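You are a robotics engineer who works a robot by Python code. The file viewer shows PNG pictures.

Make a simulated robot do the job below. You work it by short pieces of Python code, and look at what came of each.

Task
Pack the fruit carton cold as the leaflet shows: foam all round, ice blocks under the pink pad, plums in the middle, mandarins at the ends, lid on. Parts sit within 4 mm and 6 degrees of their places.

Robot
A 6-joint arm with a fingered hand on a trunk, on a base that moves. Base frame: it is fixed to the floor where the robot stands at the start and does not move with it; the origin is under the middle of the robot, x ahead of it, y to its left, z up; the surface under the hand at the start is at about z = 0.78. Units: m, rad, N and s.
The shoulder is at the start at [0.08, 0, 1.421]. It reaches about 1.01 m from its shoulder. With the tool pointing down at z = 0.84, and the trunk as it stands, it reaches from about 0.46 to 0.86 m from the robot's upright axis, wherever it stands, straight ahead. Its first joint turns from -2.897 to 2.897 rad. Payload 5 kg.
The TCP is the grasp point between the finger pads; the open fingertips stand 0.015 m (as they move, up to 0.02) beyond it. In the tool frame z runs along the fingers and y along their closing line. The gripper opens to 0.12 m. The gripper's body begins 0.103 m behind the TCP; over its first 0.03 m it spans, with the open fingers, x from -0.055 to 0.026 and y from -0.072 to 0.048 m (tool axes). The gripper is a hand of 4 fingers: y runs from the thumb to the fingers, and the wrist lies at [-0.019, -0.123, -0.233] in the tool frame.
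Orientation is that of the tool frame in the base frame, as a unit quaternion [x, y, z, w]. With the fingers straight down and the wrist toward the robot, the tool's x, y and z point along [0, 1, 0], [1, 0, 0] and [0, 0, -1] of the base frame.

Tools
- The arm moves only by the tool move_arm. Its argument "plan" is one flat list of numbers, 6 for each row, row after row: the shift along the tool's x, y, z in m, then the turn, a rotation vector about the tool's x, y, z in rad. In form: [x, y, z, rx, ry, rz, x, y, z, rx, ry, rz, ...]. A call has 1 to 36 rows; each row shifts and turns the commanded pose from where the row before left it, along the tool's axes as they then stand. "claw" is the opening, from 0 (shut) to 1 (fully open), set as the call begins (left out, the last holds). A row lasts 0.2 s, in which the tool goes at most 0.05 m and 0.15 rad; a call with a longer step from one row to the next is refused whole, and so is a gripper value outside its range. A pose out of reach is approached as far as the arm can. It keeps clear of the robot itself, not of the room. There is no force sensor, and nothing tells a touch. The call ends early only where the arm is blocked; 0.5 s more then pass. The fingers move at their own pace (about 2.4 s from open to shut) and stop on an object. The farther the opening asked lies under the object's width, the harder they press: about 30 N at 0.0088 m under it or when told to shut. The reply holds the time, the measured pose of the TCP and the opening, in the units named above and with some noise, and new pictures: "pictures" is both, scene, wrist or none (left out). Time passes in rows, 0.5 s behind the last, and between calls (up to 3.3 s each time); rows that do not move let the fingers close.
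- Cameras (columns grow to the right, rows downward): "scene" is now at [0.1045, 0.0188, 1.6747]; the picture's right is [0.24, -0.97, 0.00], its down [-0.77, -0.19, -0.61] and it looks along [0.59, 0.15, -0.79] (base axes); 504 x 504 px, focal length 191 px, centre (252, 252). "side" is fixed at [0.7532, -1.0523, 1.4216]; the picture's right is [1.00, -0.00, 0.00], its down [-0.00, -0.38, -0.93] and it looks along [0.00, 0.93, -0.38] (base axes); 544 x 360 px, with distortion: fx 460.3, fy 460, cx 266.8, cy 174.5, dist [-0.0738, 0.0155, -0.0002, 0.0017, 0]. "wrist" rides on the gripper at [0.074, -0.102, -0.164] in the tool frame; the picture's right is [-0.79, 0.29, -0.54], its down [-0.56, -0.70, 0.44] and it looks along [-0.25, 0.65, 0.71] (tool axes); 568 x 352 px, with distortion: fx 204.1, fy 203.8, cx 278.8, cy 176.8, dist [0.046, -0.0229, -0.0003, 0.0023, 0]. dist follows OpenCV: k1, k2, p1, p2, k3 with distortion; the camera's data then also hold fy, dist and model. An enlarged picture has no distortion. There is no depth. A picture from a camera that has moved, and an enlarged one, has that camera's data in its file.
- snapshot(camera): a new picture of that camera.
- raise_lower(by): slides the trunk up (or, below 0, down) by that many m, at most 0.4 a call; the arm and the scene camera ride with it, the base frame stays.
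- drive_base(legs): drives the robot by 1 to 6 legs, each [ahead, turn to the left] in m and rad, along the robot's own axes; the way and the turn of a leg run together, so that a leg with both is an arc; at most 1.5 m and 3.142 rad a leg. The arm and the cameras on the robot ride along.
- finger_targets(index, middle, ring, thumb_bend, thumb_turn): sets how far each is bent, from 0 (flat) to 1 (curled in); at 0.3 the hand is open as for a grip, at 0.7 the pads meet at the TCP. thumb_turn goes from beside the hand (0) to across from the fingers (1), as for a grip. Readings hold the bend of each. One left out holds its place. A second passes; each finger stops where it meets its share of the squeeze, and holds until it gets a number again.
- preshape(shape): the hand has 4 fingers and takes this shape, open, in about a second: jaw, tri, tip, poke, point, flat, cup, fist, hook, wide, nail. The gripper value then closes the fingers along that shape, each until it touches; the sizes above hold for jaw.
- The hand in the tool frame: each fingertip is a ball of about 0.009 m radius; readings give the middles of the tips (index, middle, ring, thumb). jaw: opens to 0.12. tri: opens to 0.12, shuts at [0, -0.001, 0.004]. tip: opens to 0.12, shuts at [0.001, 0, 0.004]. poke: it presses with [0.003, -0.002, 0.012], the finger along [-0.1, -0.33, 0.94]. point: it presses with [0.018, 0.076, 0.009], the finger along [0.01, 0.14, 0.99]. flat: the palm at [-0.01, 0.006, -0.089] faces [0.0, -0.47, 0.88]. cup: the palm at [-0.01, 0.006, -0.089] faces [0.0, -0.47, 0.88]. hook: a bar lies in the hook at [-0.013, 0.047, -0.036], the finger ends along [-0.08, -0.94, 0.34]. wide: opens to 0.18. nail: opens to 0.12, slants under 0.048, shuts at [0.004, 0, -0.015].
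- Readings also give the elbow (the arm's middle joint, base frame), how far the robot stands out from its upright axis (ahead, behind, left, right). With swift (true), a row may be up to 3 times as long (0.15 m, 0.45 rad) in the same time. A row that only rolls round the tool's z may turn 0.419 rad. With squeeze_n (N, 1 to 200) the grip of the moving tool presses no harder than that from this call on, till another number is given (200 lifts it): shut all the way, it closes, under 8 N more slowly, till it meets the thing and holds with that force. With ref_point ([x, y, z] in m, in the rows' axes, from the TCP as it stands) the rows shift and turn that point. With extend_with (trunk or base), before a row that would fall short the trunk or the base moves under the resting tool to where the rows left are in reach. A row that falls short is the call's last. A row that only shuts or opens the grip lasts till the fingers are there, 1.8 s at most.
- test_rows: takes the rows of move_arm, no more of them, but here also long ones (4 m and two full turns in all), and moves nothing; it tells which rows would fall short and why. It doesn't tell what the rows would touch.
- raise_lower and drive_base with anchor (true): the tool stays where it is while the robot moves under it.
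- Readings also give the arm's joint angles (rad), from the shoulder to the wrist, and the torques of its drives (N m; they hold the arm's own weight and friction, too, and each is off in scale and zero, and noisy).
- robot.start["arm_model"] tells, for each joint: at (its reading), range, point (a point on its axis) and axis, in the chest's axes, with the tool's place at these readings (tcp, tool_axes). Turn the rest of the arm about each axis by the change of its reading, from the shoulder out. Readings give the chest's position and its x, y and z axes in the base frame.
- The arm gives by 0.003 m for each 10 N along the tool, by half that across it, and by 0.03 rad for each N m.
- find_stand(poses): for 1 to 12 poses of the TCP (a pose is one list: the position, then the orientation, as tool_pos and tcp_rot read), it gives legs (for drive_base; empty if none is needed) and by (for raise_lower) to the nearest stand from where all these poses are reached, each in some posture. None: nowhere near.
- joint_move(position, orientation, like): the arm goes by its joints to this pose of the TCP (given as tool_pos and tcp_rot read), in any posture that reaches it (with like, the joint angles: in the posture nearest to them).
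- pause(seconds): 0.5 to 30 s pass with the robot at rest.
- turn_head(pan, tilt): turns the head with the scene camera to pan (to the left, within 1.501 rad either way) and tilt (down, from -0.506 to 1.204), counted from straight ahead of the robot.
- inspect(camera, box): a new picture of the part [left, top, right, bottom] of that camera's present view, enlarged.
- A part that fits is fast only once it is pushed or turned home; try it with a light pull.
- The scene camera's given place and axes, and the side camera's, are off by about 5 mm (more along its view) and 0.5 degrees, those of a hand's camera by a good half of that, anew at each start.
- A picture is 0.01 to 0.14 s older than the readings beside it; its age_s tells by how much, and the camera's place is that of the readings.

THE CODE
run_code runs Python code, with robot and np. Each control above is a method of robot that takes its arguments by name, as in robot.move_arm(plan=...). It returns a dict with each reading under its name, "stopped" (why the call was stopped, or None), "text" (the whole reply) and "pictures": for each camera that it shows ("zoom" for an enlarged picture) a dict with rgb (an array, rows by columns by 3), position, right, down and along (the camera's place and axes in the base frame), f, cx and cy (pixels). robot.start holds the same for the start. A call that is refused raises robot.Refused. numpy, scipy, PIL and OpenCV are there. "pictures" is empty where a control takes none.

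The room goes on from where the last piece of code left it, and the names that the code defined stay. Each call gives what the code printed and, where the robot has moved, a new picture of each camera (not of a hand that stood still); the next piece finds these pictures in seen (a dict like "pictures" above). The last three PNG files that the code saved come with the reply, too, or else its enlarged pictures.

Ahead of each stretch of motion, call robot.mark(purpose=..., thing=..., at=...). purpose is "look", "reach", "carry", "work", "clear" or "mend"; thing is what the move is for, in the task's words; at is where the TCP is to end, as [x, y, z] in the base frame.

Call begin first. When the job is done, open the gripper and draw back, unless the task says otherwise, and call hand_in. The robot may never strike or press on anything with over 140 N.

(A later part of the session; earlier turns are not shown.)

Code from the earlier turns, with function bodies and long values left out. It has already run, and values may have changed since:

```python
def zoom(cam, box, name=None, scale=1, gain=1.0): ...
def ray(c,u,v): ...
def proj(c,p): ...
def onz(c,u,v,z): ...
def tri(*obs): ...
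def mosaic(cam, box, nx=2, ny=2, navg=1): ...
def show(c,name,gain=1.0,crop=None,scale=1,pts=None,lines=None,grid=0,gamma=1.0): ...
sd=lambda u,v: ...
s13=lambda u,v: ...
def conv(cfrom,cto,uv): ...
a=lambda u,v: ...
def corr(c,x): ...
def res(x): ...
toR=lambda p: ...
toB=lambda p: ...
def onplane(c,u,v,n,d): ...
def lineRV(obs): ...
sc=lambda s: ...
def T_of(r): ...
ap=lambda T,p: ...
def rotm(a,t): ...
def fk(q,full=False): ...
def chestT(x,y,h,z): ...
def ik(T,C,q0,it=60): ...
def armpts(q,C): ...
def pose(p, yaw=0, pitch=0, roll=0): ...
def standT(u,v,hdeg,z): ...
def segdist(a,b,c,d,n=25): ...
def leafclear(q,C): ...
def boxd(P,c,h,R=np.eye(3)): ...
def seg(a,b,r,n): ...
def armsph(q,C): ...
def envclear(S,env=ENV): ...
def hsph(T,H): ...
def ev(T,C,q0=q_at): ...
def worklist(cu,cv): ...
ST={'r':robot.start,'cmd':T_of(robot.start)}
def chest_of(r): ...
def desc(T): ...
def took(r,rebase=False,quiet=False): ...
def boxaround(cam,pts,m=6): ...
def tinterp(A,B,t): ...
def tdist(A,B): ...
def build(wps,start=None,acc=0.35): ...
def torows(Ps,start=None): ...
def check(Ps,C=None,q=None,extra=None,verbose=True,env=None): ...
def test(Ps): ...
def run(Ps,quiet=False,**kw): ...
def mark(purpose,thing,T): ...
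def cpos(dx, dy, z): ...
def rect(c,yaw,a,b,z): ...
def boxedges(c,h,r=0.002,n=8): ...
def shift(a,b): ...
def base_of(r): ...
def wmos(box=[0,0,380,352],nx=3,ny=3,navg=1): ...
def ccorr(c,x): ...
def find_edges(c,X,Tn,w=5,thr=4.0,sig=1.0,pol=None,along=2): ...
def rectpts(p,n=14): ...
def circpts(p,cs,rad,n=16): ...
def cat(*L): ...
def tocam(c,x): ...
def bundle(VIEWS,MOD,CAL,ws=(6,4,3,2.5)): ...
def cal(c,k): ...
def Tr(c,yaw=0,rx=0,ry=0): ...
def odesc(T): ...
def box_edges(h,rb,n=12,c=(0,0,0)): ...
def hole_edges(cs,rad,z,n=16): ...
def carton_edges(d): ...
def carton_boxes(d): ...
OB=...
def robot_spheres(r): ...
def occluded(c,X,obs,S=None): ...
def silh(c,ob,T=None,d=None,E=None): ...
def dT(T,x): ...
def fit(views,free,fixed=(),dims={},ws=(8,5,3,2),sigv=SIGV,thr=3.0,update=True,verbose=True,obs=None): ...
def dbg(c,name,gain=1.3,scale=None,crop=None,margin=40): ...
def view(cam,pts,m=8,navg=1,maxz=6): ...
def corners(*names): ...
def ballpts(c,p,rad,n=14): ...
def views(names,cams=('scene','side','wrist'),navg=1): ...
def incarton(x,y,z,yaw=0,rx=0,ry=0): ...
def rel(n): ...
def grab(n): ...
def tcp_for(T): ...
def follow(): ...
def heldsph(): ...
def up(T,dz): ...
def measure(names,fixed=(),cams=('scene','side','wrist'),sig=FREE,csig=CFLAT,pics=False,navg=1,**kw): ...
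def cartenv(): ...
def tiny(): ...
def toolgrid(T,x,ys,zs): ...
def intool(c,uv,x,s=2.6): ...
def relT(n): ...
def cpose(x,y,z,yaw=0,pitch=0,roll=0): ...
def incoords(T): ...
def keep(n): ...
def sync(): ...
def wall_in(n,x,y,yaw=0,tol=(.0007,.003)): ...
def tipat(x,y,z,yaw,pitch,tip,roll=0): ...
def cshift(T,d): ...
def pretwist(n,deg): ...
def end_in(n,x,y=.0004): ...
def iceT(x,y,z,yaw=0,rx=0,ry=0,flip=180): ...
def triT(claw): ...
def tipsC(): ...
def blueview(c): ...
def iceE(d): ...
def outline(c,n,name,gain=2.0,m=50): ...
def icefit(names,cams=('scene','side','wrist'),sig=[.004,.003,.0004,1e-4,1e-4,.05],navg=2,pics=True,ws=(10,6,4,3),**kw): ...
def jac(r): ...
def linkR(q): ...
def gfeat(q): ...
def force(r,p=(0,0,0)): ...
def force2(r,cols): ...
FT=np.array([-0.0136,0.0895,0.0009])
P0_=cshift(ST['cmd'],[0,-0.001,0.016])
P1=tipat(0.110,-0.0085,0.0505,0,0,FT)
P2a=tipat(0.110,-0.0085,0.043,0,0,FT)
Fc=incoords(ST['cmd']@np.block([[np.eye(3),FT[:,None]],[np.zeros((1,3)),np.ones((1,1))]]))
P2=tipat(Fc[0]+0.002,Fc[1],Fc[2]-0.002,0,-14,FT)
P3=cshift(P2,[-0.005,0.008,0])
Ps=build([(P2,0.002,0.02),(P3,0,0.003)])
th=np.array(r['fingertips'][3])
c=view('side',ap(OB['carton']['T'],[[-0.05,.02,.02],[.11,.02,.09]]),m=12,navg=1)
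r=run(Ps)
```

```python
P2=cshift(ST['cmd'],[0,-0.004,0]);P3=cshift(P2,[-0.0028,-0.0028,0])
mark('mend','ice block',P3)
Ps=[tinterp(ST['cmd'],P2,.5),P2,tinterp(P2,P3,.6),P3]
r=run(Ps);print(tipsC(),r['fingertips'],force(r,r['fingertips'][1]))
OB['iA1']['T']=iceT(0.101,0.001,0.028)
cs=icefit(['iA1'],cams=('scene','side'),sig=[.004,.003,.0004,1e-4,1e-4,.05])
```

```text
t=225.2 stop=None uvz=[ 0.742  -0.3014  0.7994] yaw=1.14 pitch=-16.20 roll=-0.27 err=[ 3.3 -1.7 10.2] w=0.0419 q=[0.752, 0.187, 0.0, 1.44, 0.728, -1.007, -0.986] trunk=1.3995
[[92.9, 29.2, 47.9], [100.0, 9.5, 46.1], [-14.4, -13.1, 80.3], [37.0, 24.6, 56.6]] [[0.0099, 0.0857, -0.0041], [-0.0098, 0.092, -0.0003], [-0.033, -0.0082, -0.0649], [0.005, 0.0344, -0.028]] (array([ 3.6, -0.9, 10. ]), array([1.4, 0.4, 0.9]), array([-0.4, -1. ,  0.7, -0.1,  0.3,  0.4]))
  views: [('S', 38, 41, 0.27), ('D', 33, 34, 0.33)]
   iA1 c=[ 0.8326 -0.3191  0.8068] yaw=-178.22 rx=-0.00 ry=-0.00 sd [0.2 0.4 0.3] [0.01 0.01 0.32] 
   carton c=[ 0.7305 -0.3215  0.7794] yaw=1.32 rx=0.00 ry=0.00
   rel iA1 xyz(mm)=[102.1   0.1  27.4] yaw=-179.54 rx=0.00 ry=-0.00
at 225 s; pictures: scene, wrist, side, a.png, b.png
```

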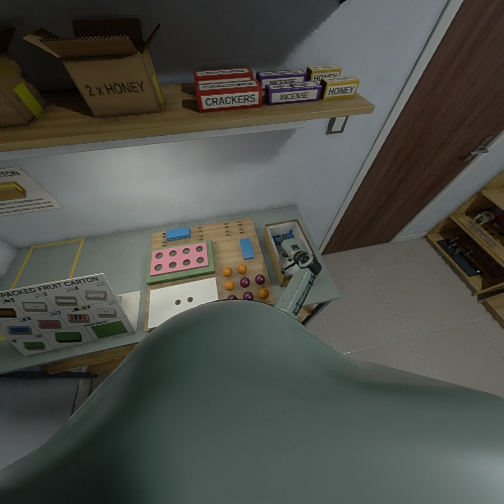

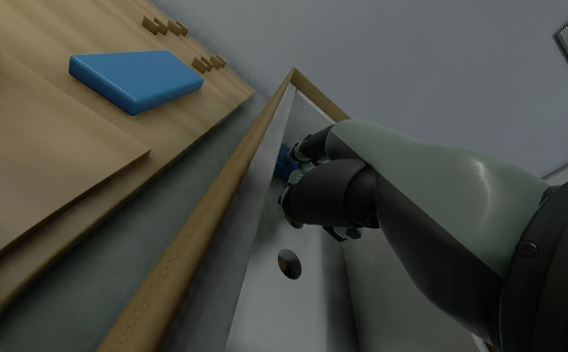

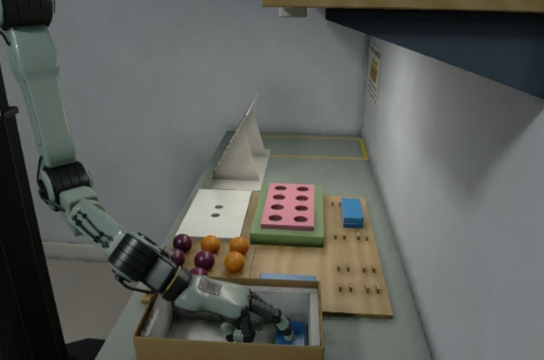

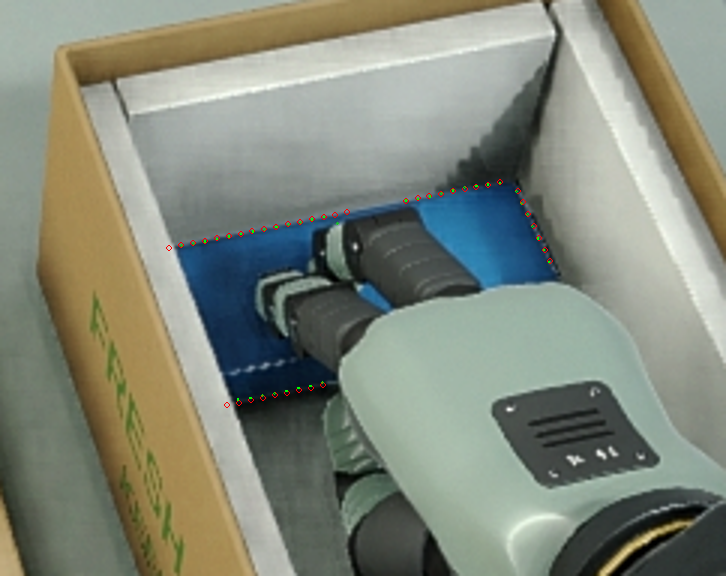

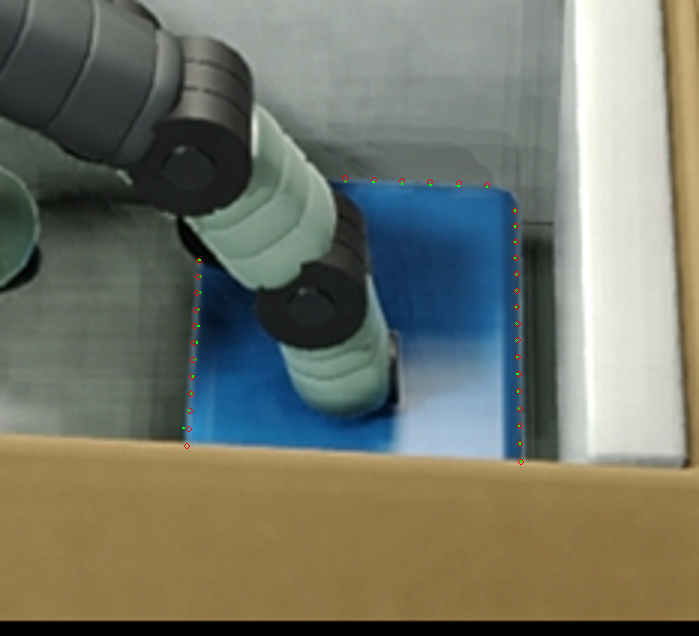

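```python
P3=cshift(ST['cmd'],[-0.0035,0,0])
mark('mend','ice block',P3)
r=run([tinterp(ST['cmd'],P3,.55),P3]);print(tipsC(),r['fingertips'],force(r,r['fingertips'][1]))
OB['iA1']['T']=iceT(0.100,0.000,0.028)
cs=icefit(['iA1'],cams=('scene','side'),sig=[.004,.003,.0004,1e-4,1e-4,.05],pics=False)
vs=views(['iA2'],navg=2)
cs=fit(vs,{'iA2':[.003,.003,.001,1e-4,1e-4,.03]},dims={'iA2':[.002,.001,.001,.0005]},ws=(10,6,4,3,2));dbg(cs[2],'c.png',1.3)
```

```text
t=226.2 stop=None uvz=[ 0.7376 -0.3029  0.7978] yaw=1.16 pitch=-16.21 roll=-0.43 err=[ 2.5 -3.   8.6] w=0.0404 q=[0.759, 0.178, 0.0, 1.449, 0.731, -1.011, -0.995] trunk=1.3996
[[88.7, 28.2, 46.2], [94.4, 2.7, 44.3], [-18.6, -14.0, 78.7], [34.8, 31.1, 57.8]] [[0.0099, 0.0857, -0.0041], [-0.0155, 0.0907, -0.0005], [-0.033, -0.0082, -0.0649], [0.0125, 0.0372, -0.0303]] (array([ 6.1, -4. ,  8.1]), array([1.4, 0.4, 0.9]), array([ 0. , -0.6, -0. ,  0.1,  0.3, -0.2]))
  views: [('S', 41, 42, 0.31), ('D', 29, 29, 0.31)]
   iA1 c=[ 0.828  -0.325   0.8071] yaw=-178.49 rx=-0.00 ry=-0.00 sd [0.2 0.4 0.3] [0.01 0.01 0.33] 
   carton c=[ 0.7306 -0.3216  0.7795] yaw=1.30 rx=0.00 ry=0.00
   rel iA1 xyz(mm)=[97.3 -5.7 27.6] yaw=-179.79 rx=0.00 ry=-0.00
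  views: [('S', 40, 40, 0.2), ('D', 16, 16, 0.04), ('W', 39, 40, 0.22)]
   iA2 c=[ 0.8159 -0.1178  0.8003] yaw=90.12 rx=-0.00 ry=0.00 sd [0.3 0.6 0.5] [0.01 0.01 0.12] [0.0552 0.1274 0.0182 0.0035]
at 226 s; pictures: scene, wrist, side, c.png
```

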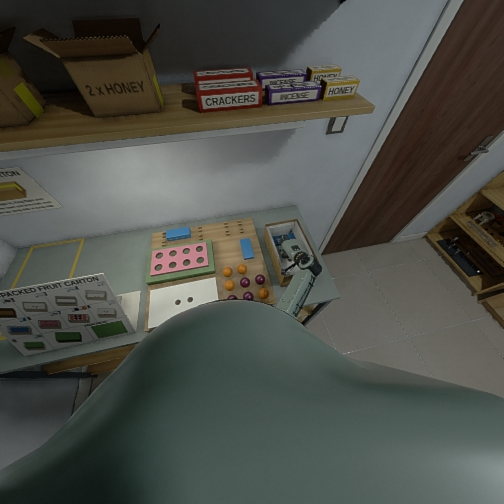

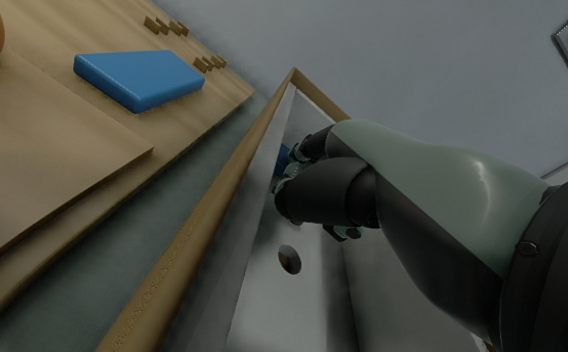

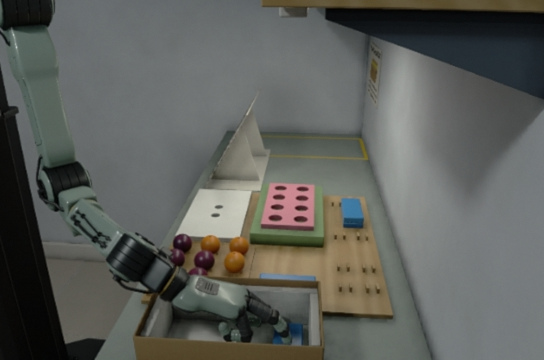

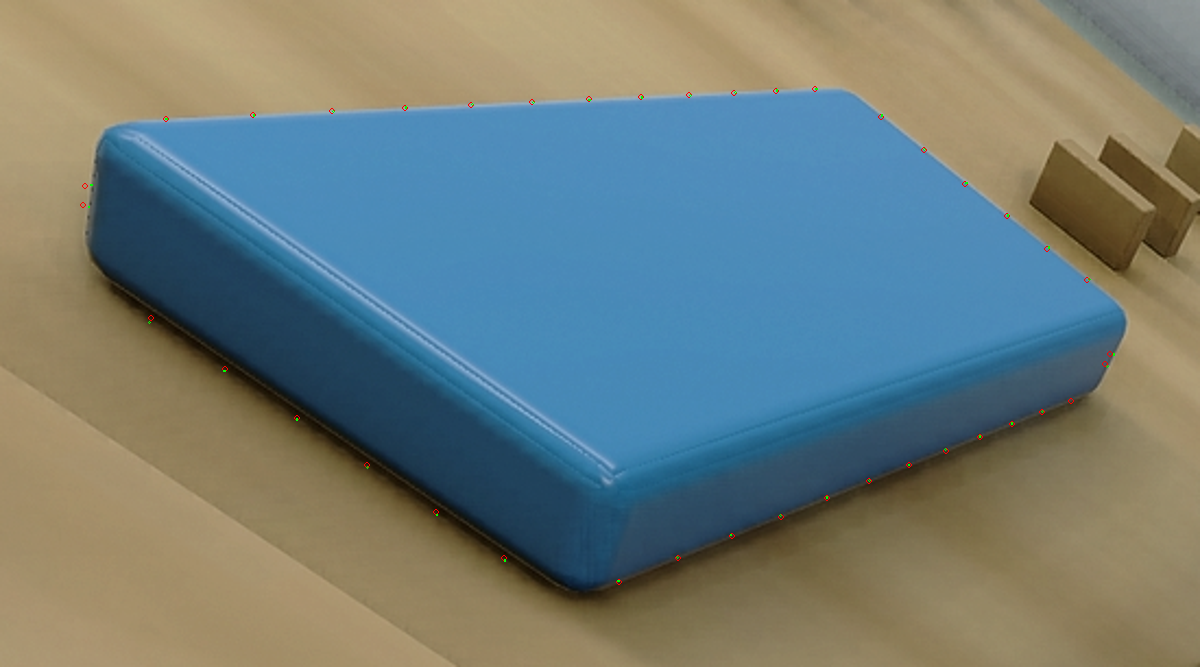

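```python
P3=cshift(ST['cmd'],[0.004,0.004,0.001])
mark('mend','ice block',P3)
r=run([tinterp(ST['cmd'],P3,.55),P3]);print(tipsC(),r['fingertips'],force(r,r['fingertips'][1]))
OB['iA1']['T']=iceT(0.098,-0.002,0.028)
cs=icefit(['iA1'],cams=('scene','side'),sig=[.004,.003,.0004,1e-4,1e-4,.05])
```

```text
t=227.1 stop=None uvz=[ 0.7403 -0.2951  0.7994] yaw=1.34 pitch=-16.45 roll=-0.53 err=[1.3 0.7 9.2] w=0.0396 q=[0.747, 0.175, 0.0, 1.456, 0.728, -1.004, -0.983] trunk=1.4012
[[89.2, 35.0, 45.3], [94.6, 8.6, 44.5], [-16.0, -6.1, 80.1], [35.1, 34.4, 54.6]] [[0.0086, 0.0829, -0.0021], [-0.0177, 0.0878, 0.0004], [-0.033, -0.0082, -0.0649], [0.0078, 0.0336, -0.0263]] (array([ 0.5,  1.3, 11.8]), array([1.4, 0.4, 0.9]), array([ 0.1, -0.5, -0.2,  0.2,  0.1,  0.7]))
  views: [('S', 36, 39, 0.33), ('D', 32, 33, 0.27)]
   iA1 c=[ 0.8273 -0.3218  0.8071] yaw=-178.34 rx=-0.00 ry=-0.00 sd [0.2 0.4 0.3] [0.01 0.01 0.33] 
   carton c=[ 0.7307 -0.3218  0.7796] yaw=1.30 rx=0.00 ry=0.00
   rel iA1 xyz(mm)=[96.6 -2.2 27.5] yaw=-179.64 rx=0.00 ry=-0.00
at 227 s; pictures: scene, wrist, side, a.png, b.png
```

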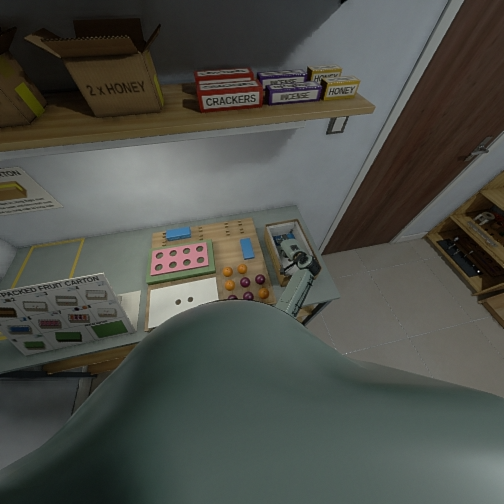

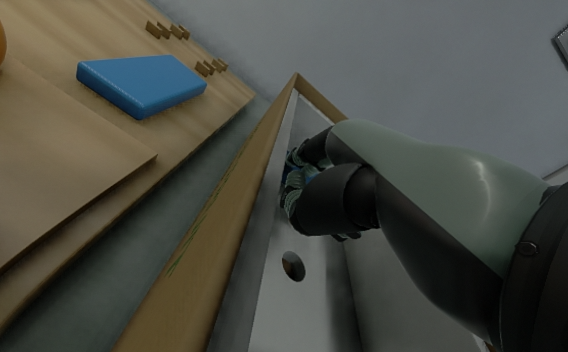

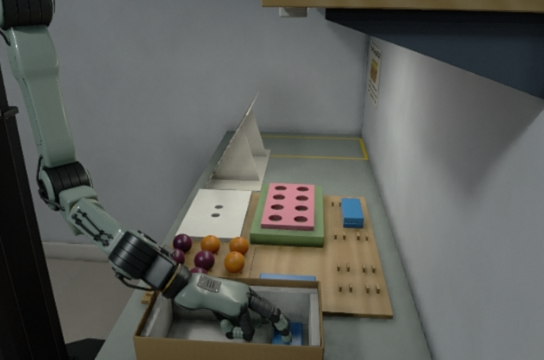

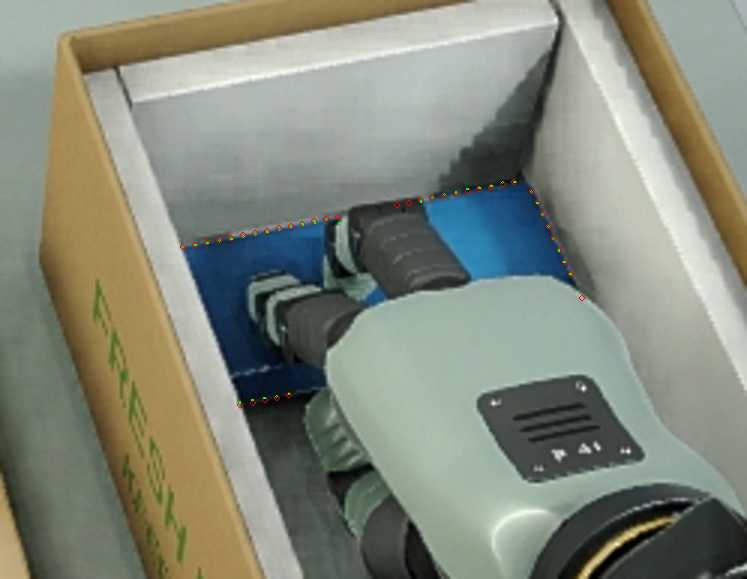

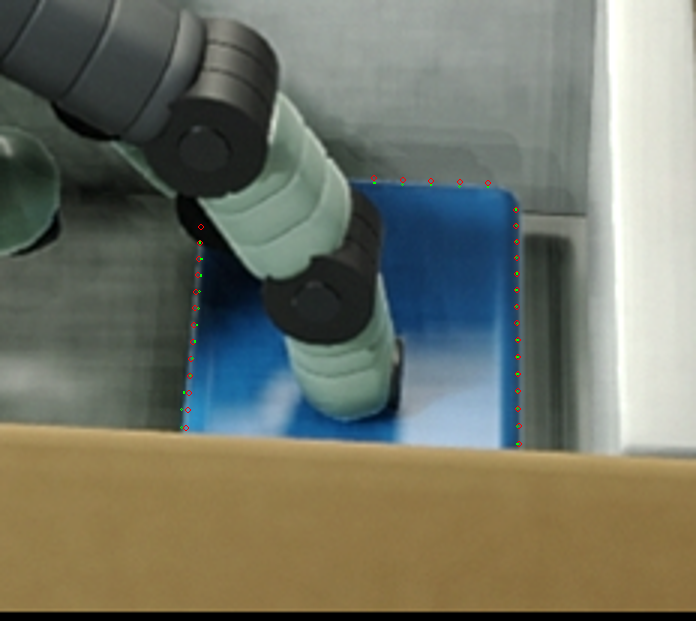

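```python
P3=cshift(ST['cmd'],[0.0058,0.003,0.0015])
mark('mend','ice block',P3)
r=run([tinterp(ST['cmd'],P3,t) for t in(.35,.75,1)]);print(tipsC(),r['fingertips'],force(r,r['fingertips'][1]))
OB['iA1']['T']=iceT(0.098,-0.001,0.028)
cs=icefit(['iA1'],cams=('scene','side'),sig=[.004,.003,.0004,1e-4,1e-4,.05],pics=False);tiny()
```

```text
t=228.2 stop=None uvz=[ 0.7466 -0.2916  0.7982] yaw=1.38 pitch=-15.79 roll=-0.23 err=[1.9 1.  6.5] w=0.0415 q=[0.731, 0.183, 0.0, 1.447, 0.709, -1.002, -0.96] trunk=1.4011
[[99.0, 39.5, 45.9], [103.9, 14.9, 43.9], [-8.9, -3.0, 79.0], [43.3, 35.6, 56.6]] [[0.0096, 0.0867, -0.0039], [-0.015, 0.0908, -0.0005], [-0.033, -0.0082, -0.0649], [0.0056, 0.036, -0.0293]] (array([-0.1,  3.1,  7.1]), array([1.4, 0.4, 0.9]), array([ 0.5,  0.3, -0.9,  0.3,  0.1, -0.6]))
  views: [('S', 29, 33, 0.43), ('D', 37, 37, 0.22)]
   iA1 c=[ 0.8347 -0.3148  0.807 ] yaw=-178.67 rx=-0.00 ry=-0.00 sd [0.2 0.4 0.3] [0.01 0.01 0.31] 
   carton c=[ 0.7307 -0.3218  0.7795] yaw=1.25 rx=0.00 ry=0.00
   rel iA1 xyz(mm)=[104.    4.7  27.5] yaw=-179.93 rx=0.00 ry=-0.00
at 228 s; pictures: scene, wrist, side, z.png
```

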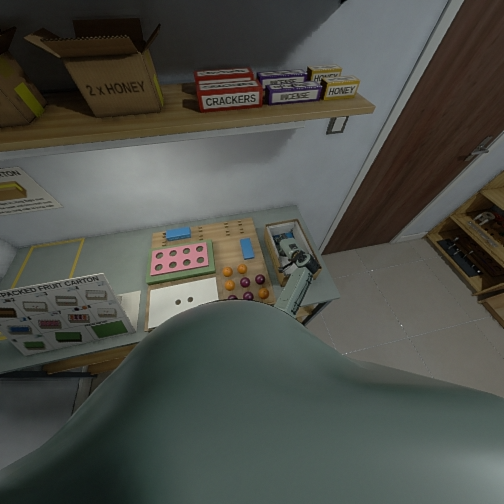

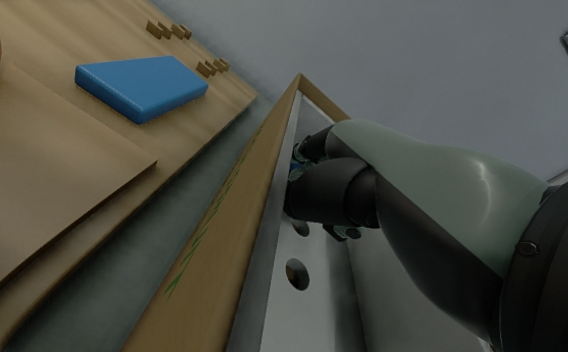

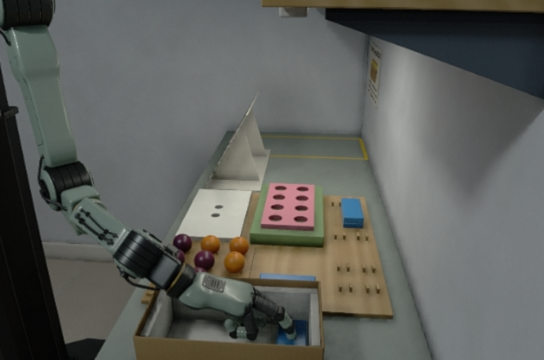

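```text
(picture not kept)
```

```python
Fc=incoords(ST['cmd']@np.block([[np.eye(3),FT[:,None]],[np.zeros((1,3)),np.ones((1,1))]]));print(Fc)
P2=cshift(ST['cmd'],[0.097-Fc[0],0.0114-Fc[1],0]);P3=cshift(P2,[0.001,0,0.012]);P4=cshift(P3,[0,0,0.010])
mark('mend','ice block',P4)
r=run([tinterp(ST['cmd'],P2,t) for t in(.55,1)]+[tinterp(P2,P3,t) for t in(.15,.3,.45,.6,.8,1)]+[P4]);print(tipsC(),r['fingertips'],force(r,r['fingertips'][1]))
OB['iA1']['T']=iceT(0.100,0.0,0.028)
cs=icefit(['iA1'],cams=('scene','side'),sig=[.004,.003,.0004,1e-4,1e-4,.05])
```

```text
[0.1017 0.0153 0.033 ]
t=230.4 stop=None uvz=[ 0.7422 -0.2967  0.8144] yaw=1.10 pitch=-13.98 roll=0.06 err=[ 1.1 -0.1  0.7] w=0.0415 q=[0.738, 0.19, 0.0, 1.501, 0.665, -1.073, -0.904] trunk=1.3995
[[95.2, 34.3, 59.6], [101.8, 12.9, 57.2], [-11.7, -8.1, 95.8], [40.9, 37.4, 73.4]] [[0.0096, 0.0867, -0.0039], [-0.0117, 0.0926, 0.0], [-0.033, -0.0082, -0.0649], [0.0126, 0.0373, -0.0304]] (array([ 0.8,  0.1, -1. ]), array([1.4, 0.4, 0.9]), array([-0.5,  1. ,  0.8, -0.4, -0.8,  1.6]))
  views: [('S', 20, 20, 0.46), ('D', 34, 34, 0.47)]
   iA1 c=[ 0.8292 -0.3216  0.8071] yaw=-177.95 rx=-0.00 ry=-0.00 sd [0.2 0.6 0.3] [0.01 0.01 0.32] 
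   carton c=[ 0.7306 -0.3216  0.7795] yaw=1.24 rx=0.00 ry=0.00
   rel iA1 xyz(mm)=[98.5 -2.1 27.6] yaw=-179.19 rx=0.00 ry=-0.00
at 230 s; pictures: scene, wrist, side, a.png, b.png
```

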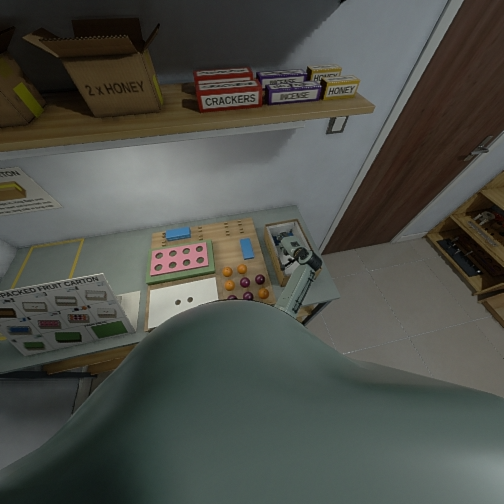

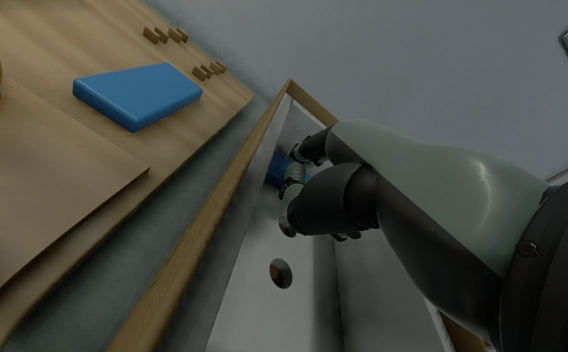

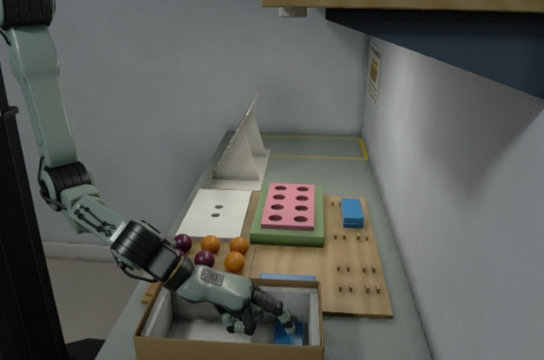

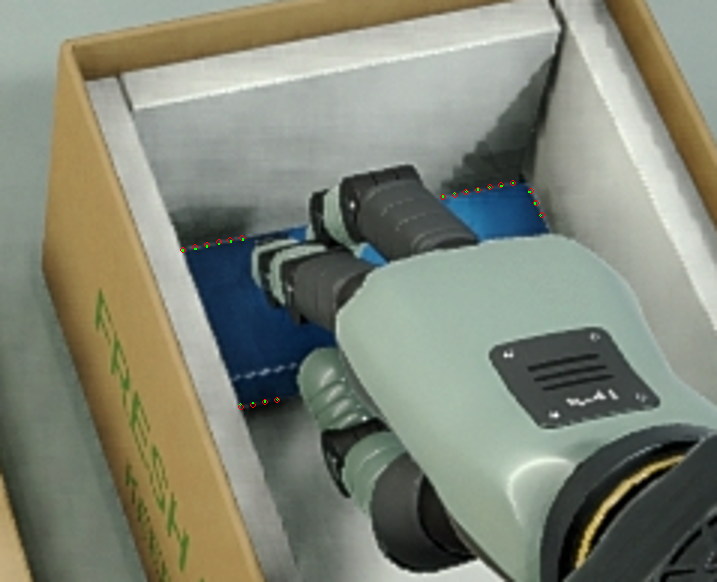

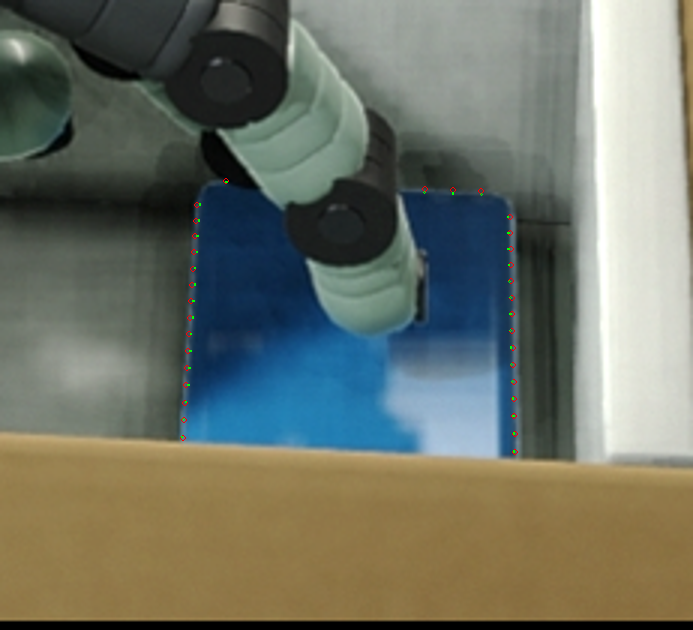

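```python
OB['iA1']['T']=iceT(0.0985,-0.0018,0.028,0.7);keep('iA1')
OB['iA2']['d']=np.array([0.055,0.1273,0.018,0.003])
U=cpose(0.01,0.02,0.150,-5,-5)
mark('clear','ice block',U)
Ps=build([(cshift(ST['cmd'],[0,0,0.05]),0.03,0.04),(U,0,0.046)]);qs=check(Ps)
Gp=pose([0.8163,-0.1185,0.8075],-89.9,-1.0)
Ps2=build([(pose([0.79,-0.16,0.94],-70,-1),0.05,0.046),(up(Gp,0.06),0.04,0.046),(Gp,0,0.025)],start=U);check(Ps2,q=qs[-1])
run(Ps)
mark('reach','ice block',Gp)
r=run(Ps2,claw=0.62);print(r['fingertips'])
vs=views(['iA2'],navg=1)
cs=fit(vs,{'iA2':[.002,.002,.0005,1e-4,1e-4,.02]},ws=(5,3,2))
print([(ap(np.linalg.inv(OB['iA2']['T']),ap(T_of(r),f))*1000).round(1) for f in np.array(r['fingertips'])]);tiny()
```

```text
rows=6 ikerr=0.0000 elbow=[1.53,1.77] wrist=-1.45 j7=[-0.89,-0.54] sh=0.19 {'cw0': 0.044, 'cw2': 0.063, 'cw3': 0.045}
rows=15 ikerr=0.0000 elbow=[1.15,1.90] wrist=-1.76 j7=[-0.50,1.56] sh=0.23 {'parts': 0.037, 'cw3': 0.064}
t=232.0 stop=None uvz=[ 0.7414 -0.3022  0.9284] yaw=-3.97 pitch=-5.22 roll=-0.21 err=[ 1.3 -0.8 -1.1] w=0.0411 q=[0.679, 0.297, 0.0, 1.772, 0.4, -1.44, -0.541] trunk=1.3995
t=235.5 stop=None uvz=[ 0.8194 -0.118   0.8208] yaw=-89.67 pitch=0.94 roll=0.53 err=[ 3.1  0.5 13.3] w=0.0767 q=[-0.03, 0.49, 0.0, 1.178, -0.634, -1.649, 1.529] trunk=1.3998
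   !! off
[[0.0111, 0.046, 0.0035], [-0.0113, 0.0466, 0.0057], [-0.033, -0.0082, -0.0649], [-0.0029, -0.053, 0.0031]]
  views: [('S', 2, 23, 0.63), ('D', 0, 7, None), ('W', 5, 19, 0.08)]
   iA2 c=[ 0.818  -0.1177  0.8003] yaw=89.73 rx=-0.00 ry=0.00 sd [0.7 1.  0.5] [0.01 0.01 0.62] 
[array([-46.1, -13. ,  16.3]), array([-46.9,   9.3,  13.9]), array([ 6.5, 32.2, 85.2]), array([52.7,  2. , 18.2])]
at 235 s; pictures: scene, wrist, side, z.png
```

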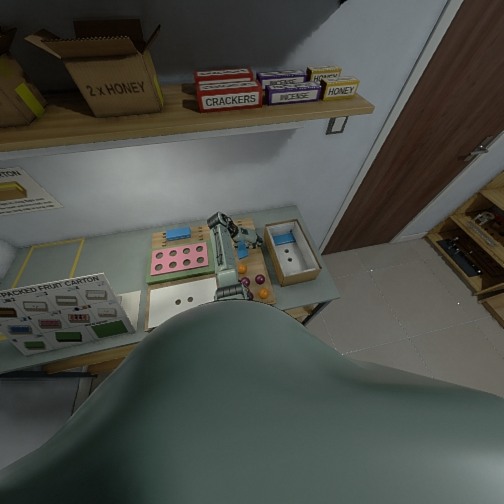

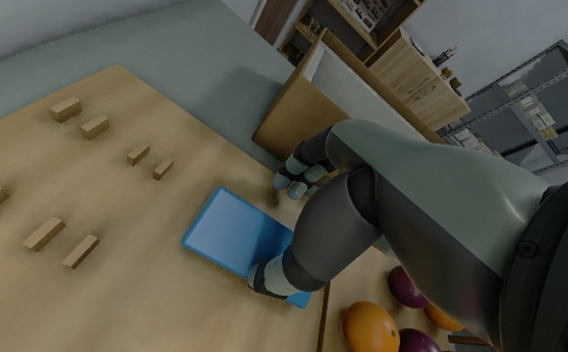

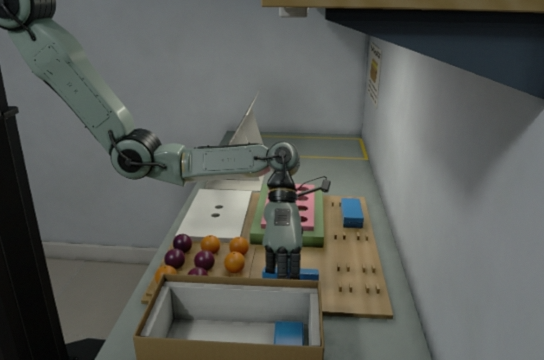

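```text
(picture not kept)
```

```python
r=ST['r'];print(r['text']);print(force(r,r['fingertips'][3]))
c=cal(mosaic('wrist',[160,150,350,320],2,2,2),'W');show(c,'a.png',1.5);cW=c
c=view('side',corners('iA2'),m=25,navg=2);show(c,'b.png',1.4,scale=1.5);cD=c
c=view('scene',corners('iA2'),m=15,navg=2);show(c,'c.png',1.4,scale=1.5);cS=c
```

```text
clock: 235.5
tool_pos: [0.804, -0.1974, 0.8208]
tcp_rot: [0.999, -0.046, 0.005, -0.008]
gripper_width: 0.0767
shape: tri
bend: [0.46, 0.45, 0.95, 0.44, 1.0]
fingertips: [[0.0111, 0.046, 0.0035], [-0.0113, 0.0466, 0.0057], [-0.033, -0.0082, -0.0649], [-0.0029, -0.053, 0.0031]]
joint angles: [-0.03, 0.49, 0.0, 1.178, -0.634, -1.649, 1.529]
joint torques: [2.14, 5.56, 0.58, -1.73, 0.06, -0.15, 0.18]
elbow: [0.4563, -0.0498, 1.058]
joints allow a turn about the tool's z of: [0.698, -3.142]
trunk travel left (down, up): [-0.679, 0.161]
robot x, y, heading: [0.1509, -0.0234, -0.109]
stands out: [0.757, 0.296, 0.338, 0.338]
chest position: [0.1485, -0.0211, 1.3998]
chest axes: [[0.9941, -0.1087, 0.0018], [0.1087, 0.9941, -0.0006], [-0.0017, 0.0008, 1.0]]
head pan, tilt: [-0.202, 1.0]
(array([-1.1,  2.4, 27.9]), array([0.5, 0.4, 1.1]), array([ 0.8, -0.3,  0.8,  0.5, -0.3,  0.4]))
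at 235 s; pictures: a.png, b.png, c.png
```

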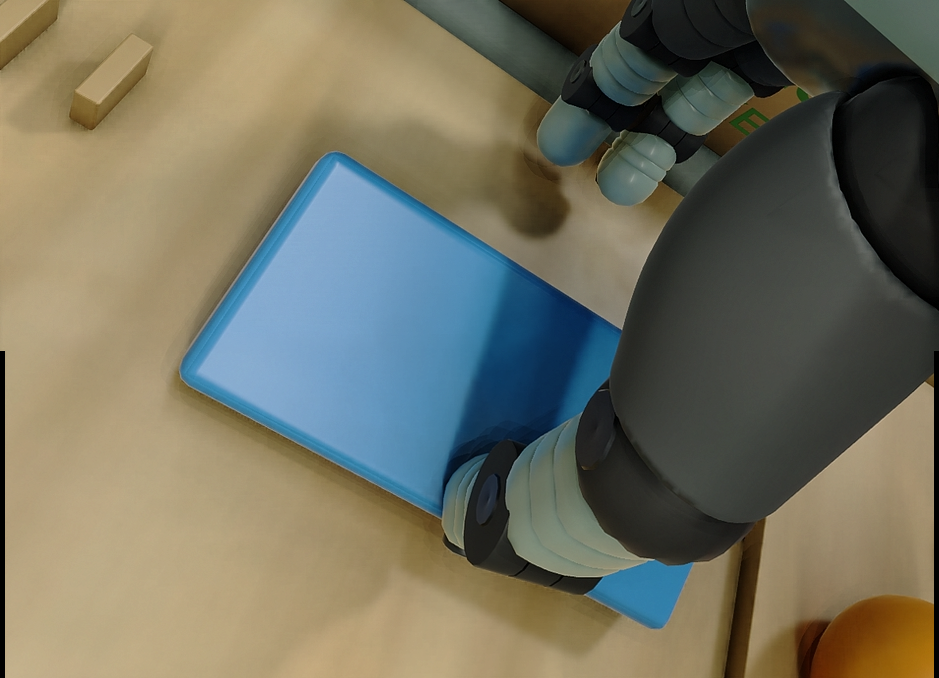

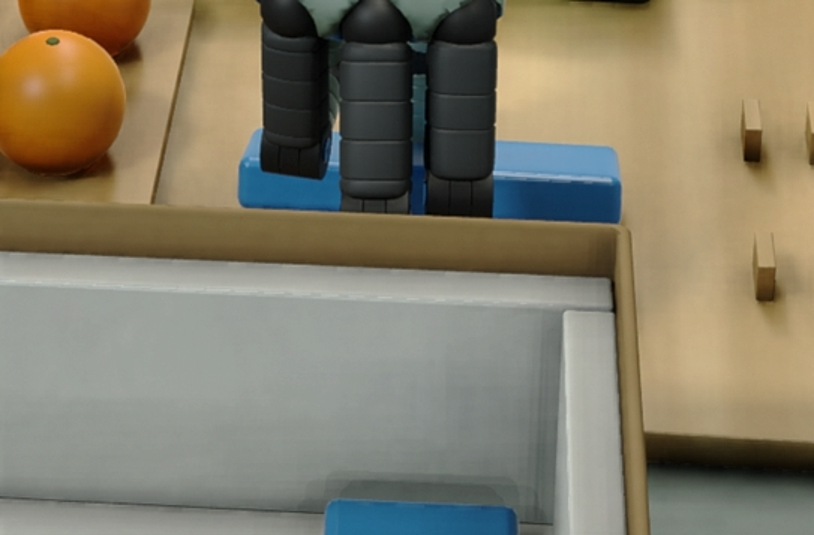

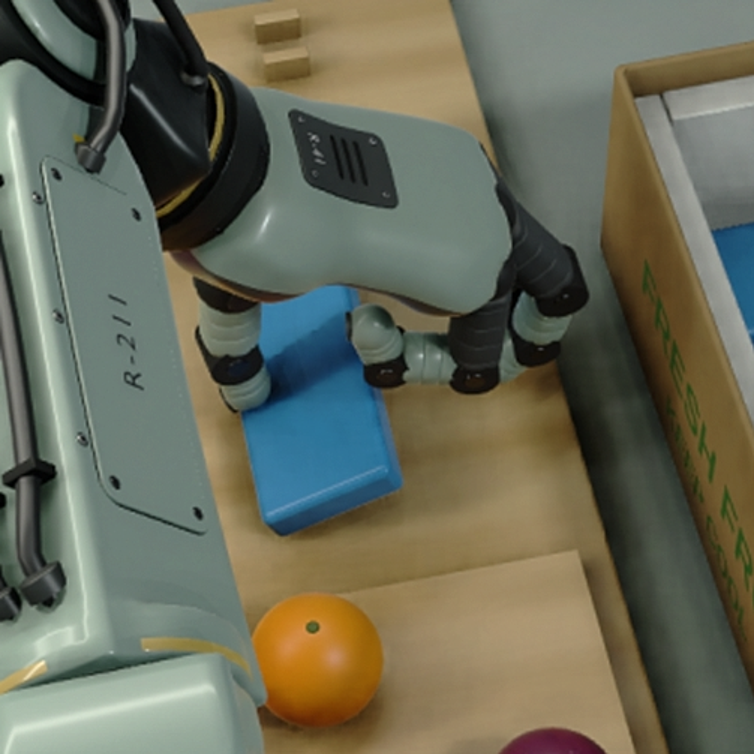

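```python
U=pose([0.8163,-0.108,0.843],-89.9,-1.0)
mark('mend','ice block',U)
r=run(build([(pose([0.818,-0.118,0.829],-89.9,-0.5),0.004,0.005),(U,0,0.012)]));print(r['fingertips'],force(r))
OB['iA2']['T']=Tr([0.816,-0.092,0.8003],90)
vs=views(['iA2'],navg=1)
bv=[blueview(c) for c in vs]
cs=fit(bv,{'iA2':[.006,.01,.0005,1e-4,1e-4,.1]},ws=(30,20,12,8,5),thr=8)
cs=fit(vs,{'iA2':[.002,.002,.0005,1e-4,1e-4,.03]},ws=(5,3,2))
for c,n in zip(cs,'abc'):
    if len(c['dbg'][1]):dbg(c,n+'.png',1.3)
```

```text
t=236.9 stop=None uvz=[ 0.8151 -0.1076  0.8284] yaw=-90.01 pitch=-2.78 roll=-0.55 err=[ -1.2   0.4 -14.6] w=0.0735 q=[-0.075, 0.487, 0.0, 1.19, -0.698, -1.702, 1.546] trunk=1.3988
   !! off
[[0.0111, 0.046, 0.0035], [-0.0113, 0.0466, 0.0057], [-0.033, -0.0082, -0.0649], [0.0012, -0.0457, 0.0043]] (array([ 0.1,  0.2, -0.2]), array([0.5, 0.6, 0.9]), array([-0.8, -0.5, -0.5, -0.4,  0.1,  0.1]))
  views: [('S', 13, 13, 0.13), ('D', 14, 14, 0.08), ('W', 19, 19, 0.27)]
   iA2 c=[ 0.8225 -0.0952  0.8003] yaw=90.08 rx=-0.00 ry=0.00 sd [0.4 0.6 0.4] [0.01 0.01 0.44] 
  views: [('S', 13, 13, 0.09), ('D', 14, 14, 0.06), ('W', 19, 19, 0.24)]
   iA2 c=[ 0.8225 -0.0952  0.8002] yaw=90.10 rx=-0.00 ry=0.00 sd [0.2 0.5 0.3] [0.01 0.01 0.22]
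at 237 s; pictures: scene, wrist, side, a.png, b.png, c.png
```

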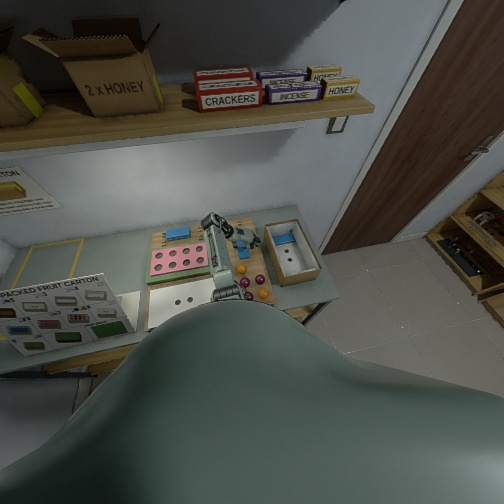

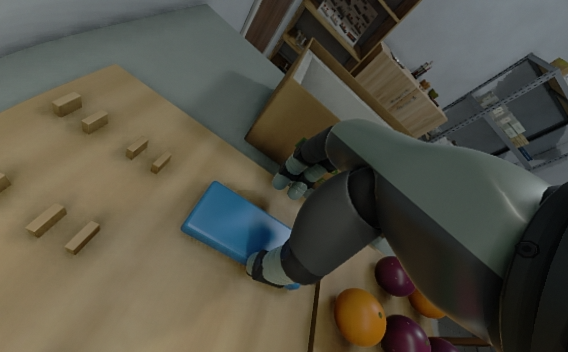

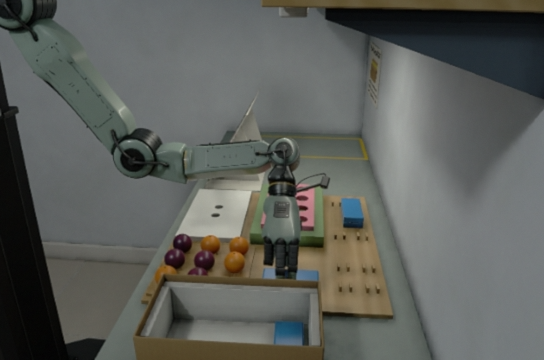

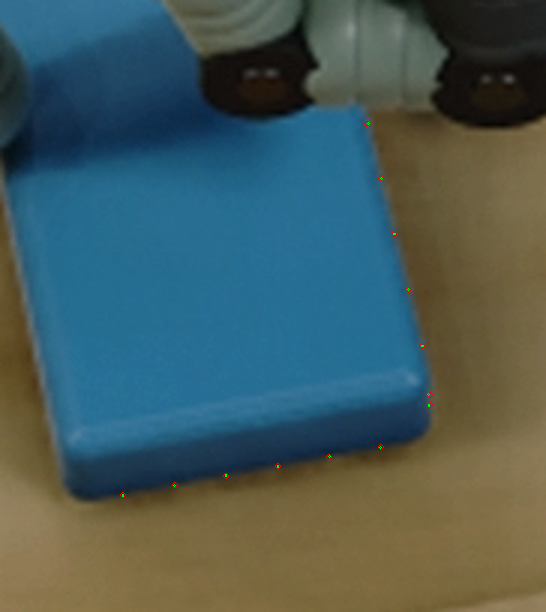

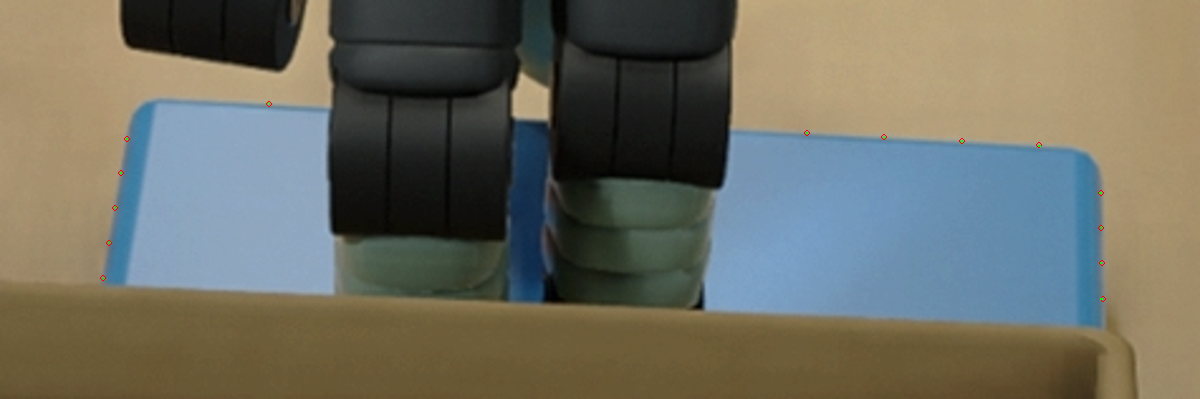

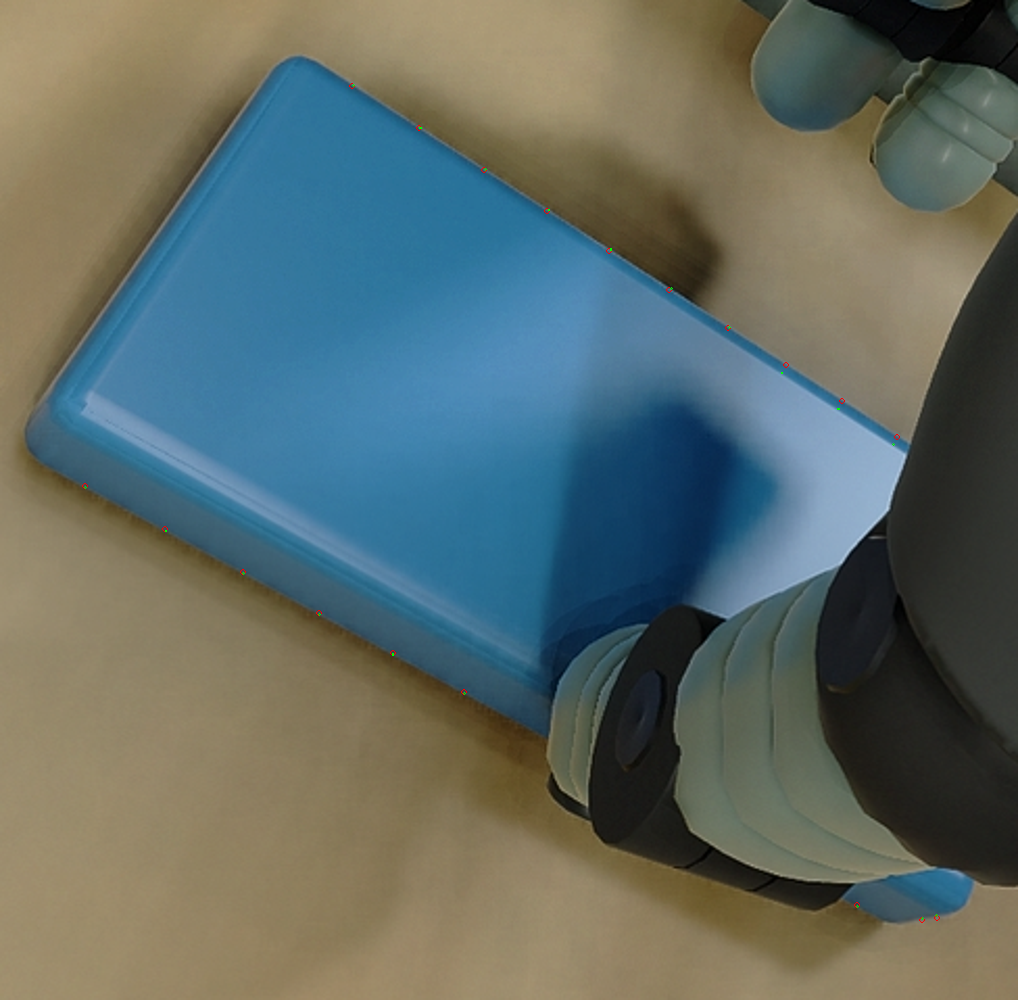

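```python
Gp=pose([0.8228,-0.0958,0.8075],-89.9,-1.0)
mark('reach','ice block',Gp)
r=run(build([(up(Gp,0.021),0.006,0.012),(Gp,0,0.012)]))
def tipsO(n):return [(ap(np.linalg.inv(OB[n]['T']),ap(T_of(ST['r']),f))*1000).round(1).tolist() for f in np.array(ST['r']['fingertips'])]
print(tipsO('iA2'),force(r))
r=run([Gp],claw=0.415);print(r['fingertips'],r['bend'])
vs=views(['iA2'],navg=1)
cs=fit(vs,{'iA2':[.002,.003,.0005,.01,.01,.03]},ws=(8,5,3,2));print(tipsO('iA2'),force(r))
dbg(cs[2],'c.png',1.3)
```

```text
t=238.0 stop=None uvz=[ 0.821  -0.0954  0.809 ] yaw=-90.02 pitch=-1.24 roll=0.41 err=[-1.8  0.4  1.5] w=0.0756 q=[-0.082, 0.501, 0.0, 1.117, -0.667, -1.649, 1.602] trunk=1.3988
[[-46.3, -9.6, 6.3], [-46.9, 12.8, 4.0], [9.5, 34.9, 73.2], [46.6, 1.1, 4.3]] (array([-0.6, -0.1, -0.5]), array([0.5, 0.6, 1. ]), array([-0.9,  0.2, -1.2, -0.2, -0.6,  2.3]))
t=239.5 stop=None uvz=[ 0.8208 -0.0956  0.809 ] yaw=-90.02 pitch=-1.24 roll=0.41 err=[-2.   0.2  1.5] w=0.0491 q=[-0.082, 0.501, 0.0, 1.117, -0.667, -1.649, 1.602] trunk=1.3988
[[0.0106, 0.0333, 0.0053], [-0.0117, 0.0332, 0.0058], [-0.0335, -0.0075, -0.0723], [0.0007, -0.037, 0.0039]] [0.54, 0.54, 0.99, 0.53, 1.0]
  views: [('S', 11, 11, 0.11), ('D', 13, 13, 0.05), ('W', 13, 15, 0.12)]
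   iA2 c=[ 0.8224 -0.0959  0.8004] yaw=90.48 rx=-0.05 ry=0.08 sd [0.2 0.6 0.4] [0.48 0.43 0.4 ] 
[[-33.2, -8.8, 4.0], [-32.9, 13.5, 3.4], [9.6, 35.4, 80.5], [37.2, 0.5, 4.0]] (array([ 0.1, -0.4, -1.1]), array([0.5, 0.6, 1. ]), array([-0.3,  0. , -0.3, -0. , -0.3,  1.1]))
at 240 s; pictures: scene, wrist, side, c.png
```

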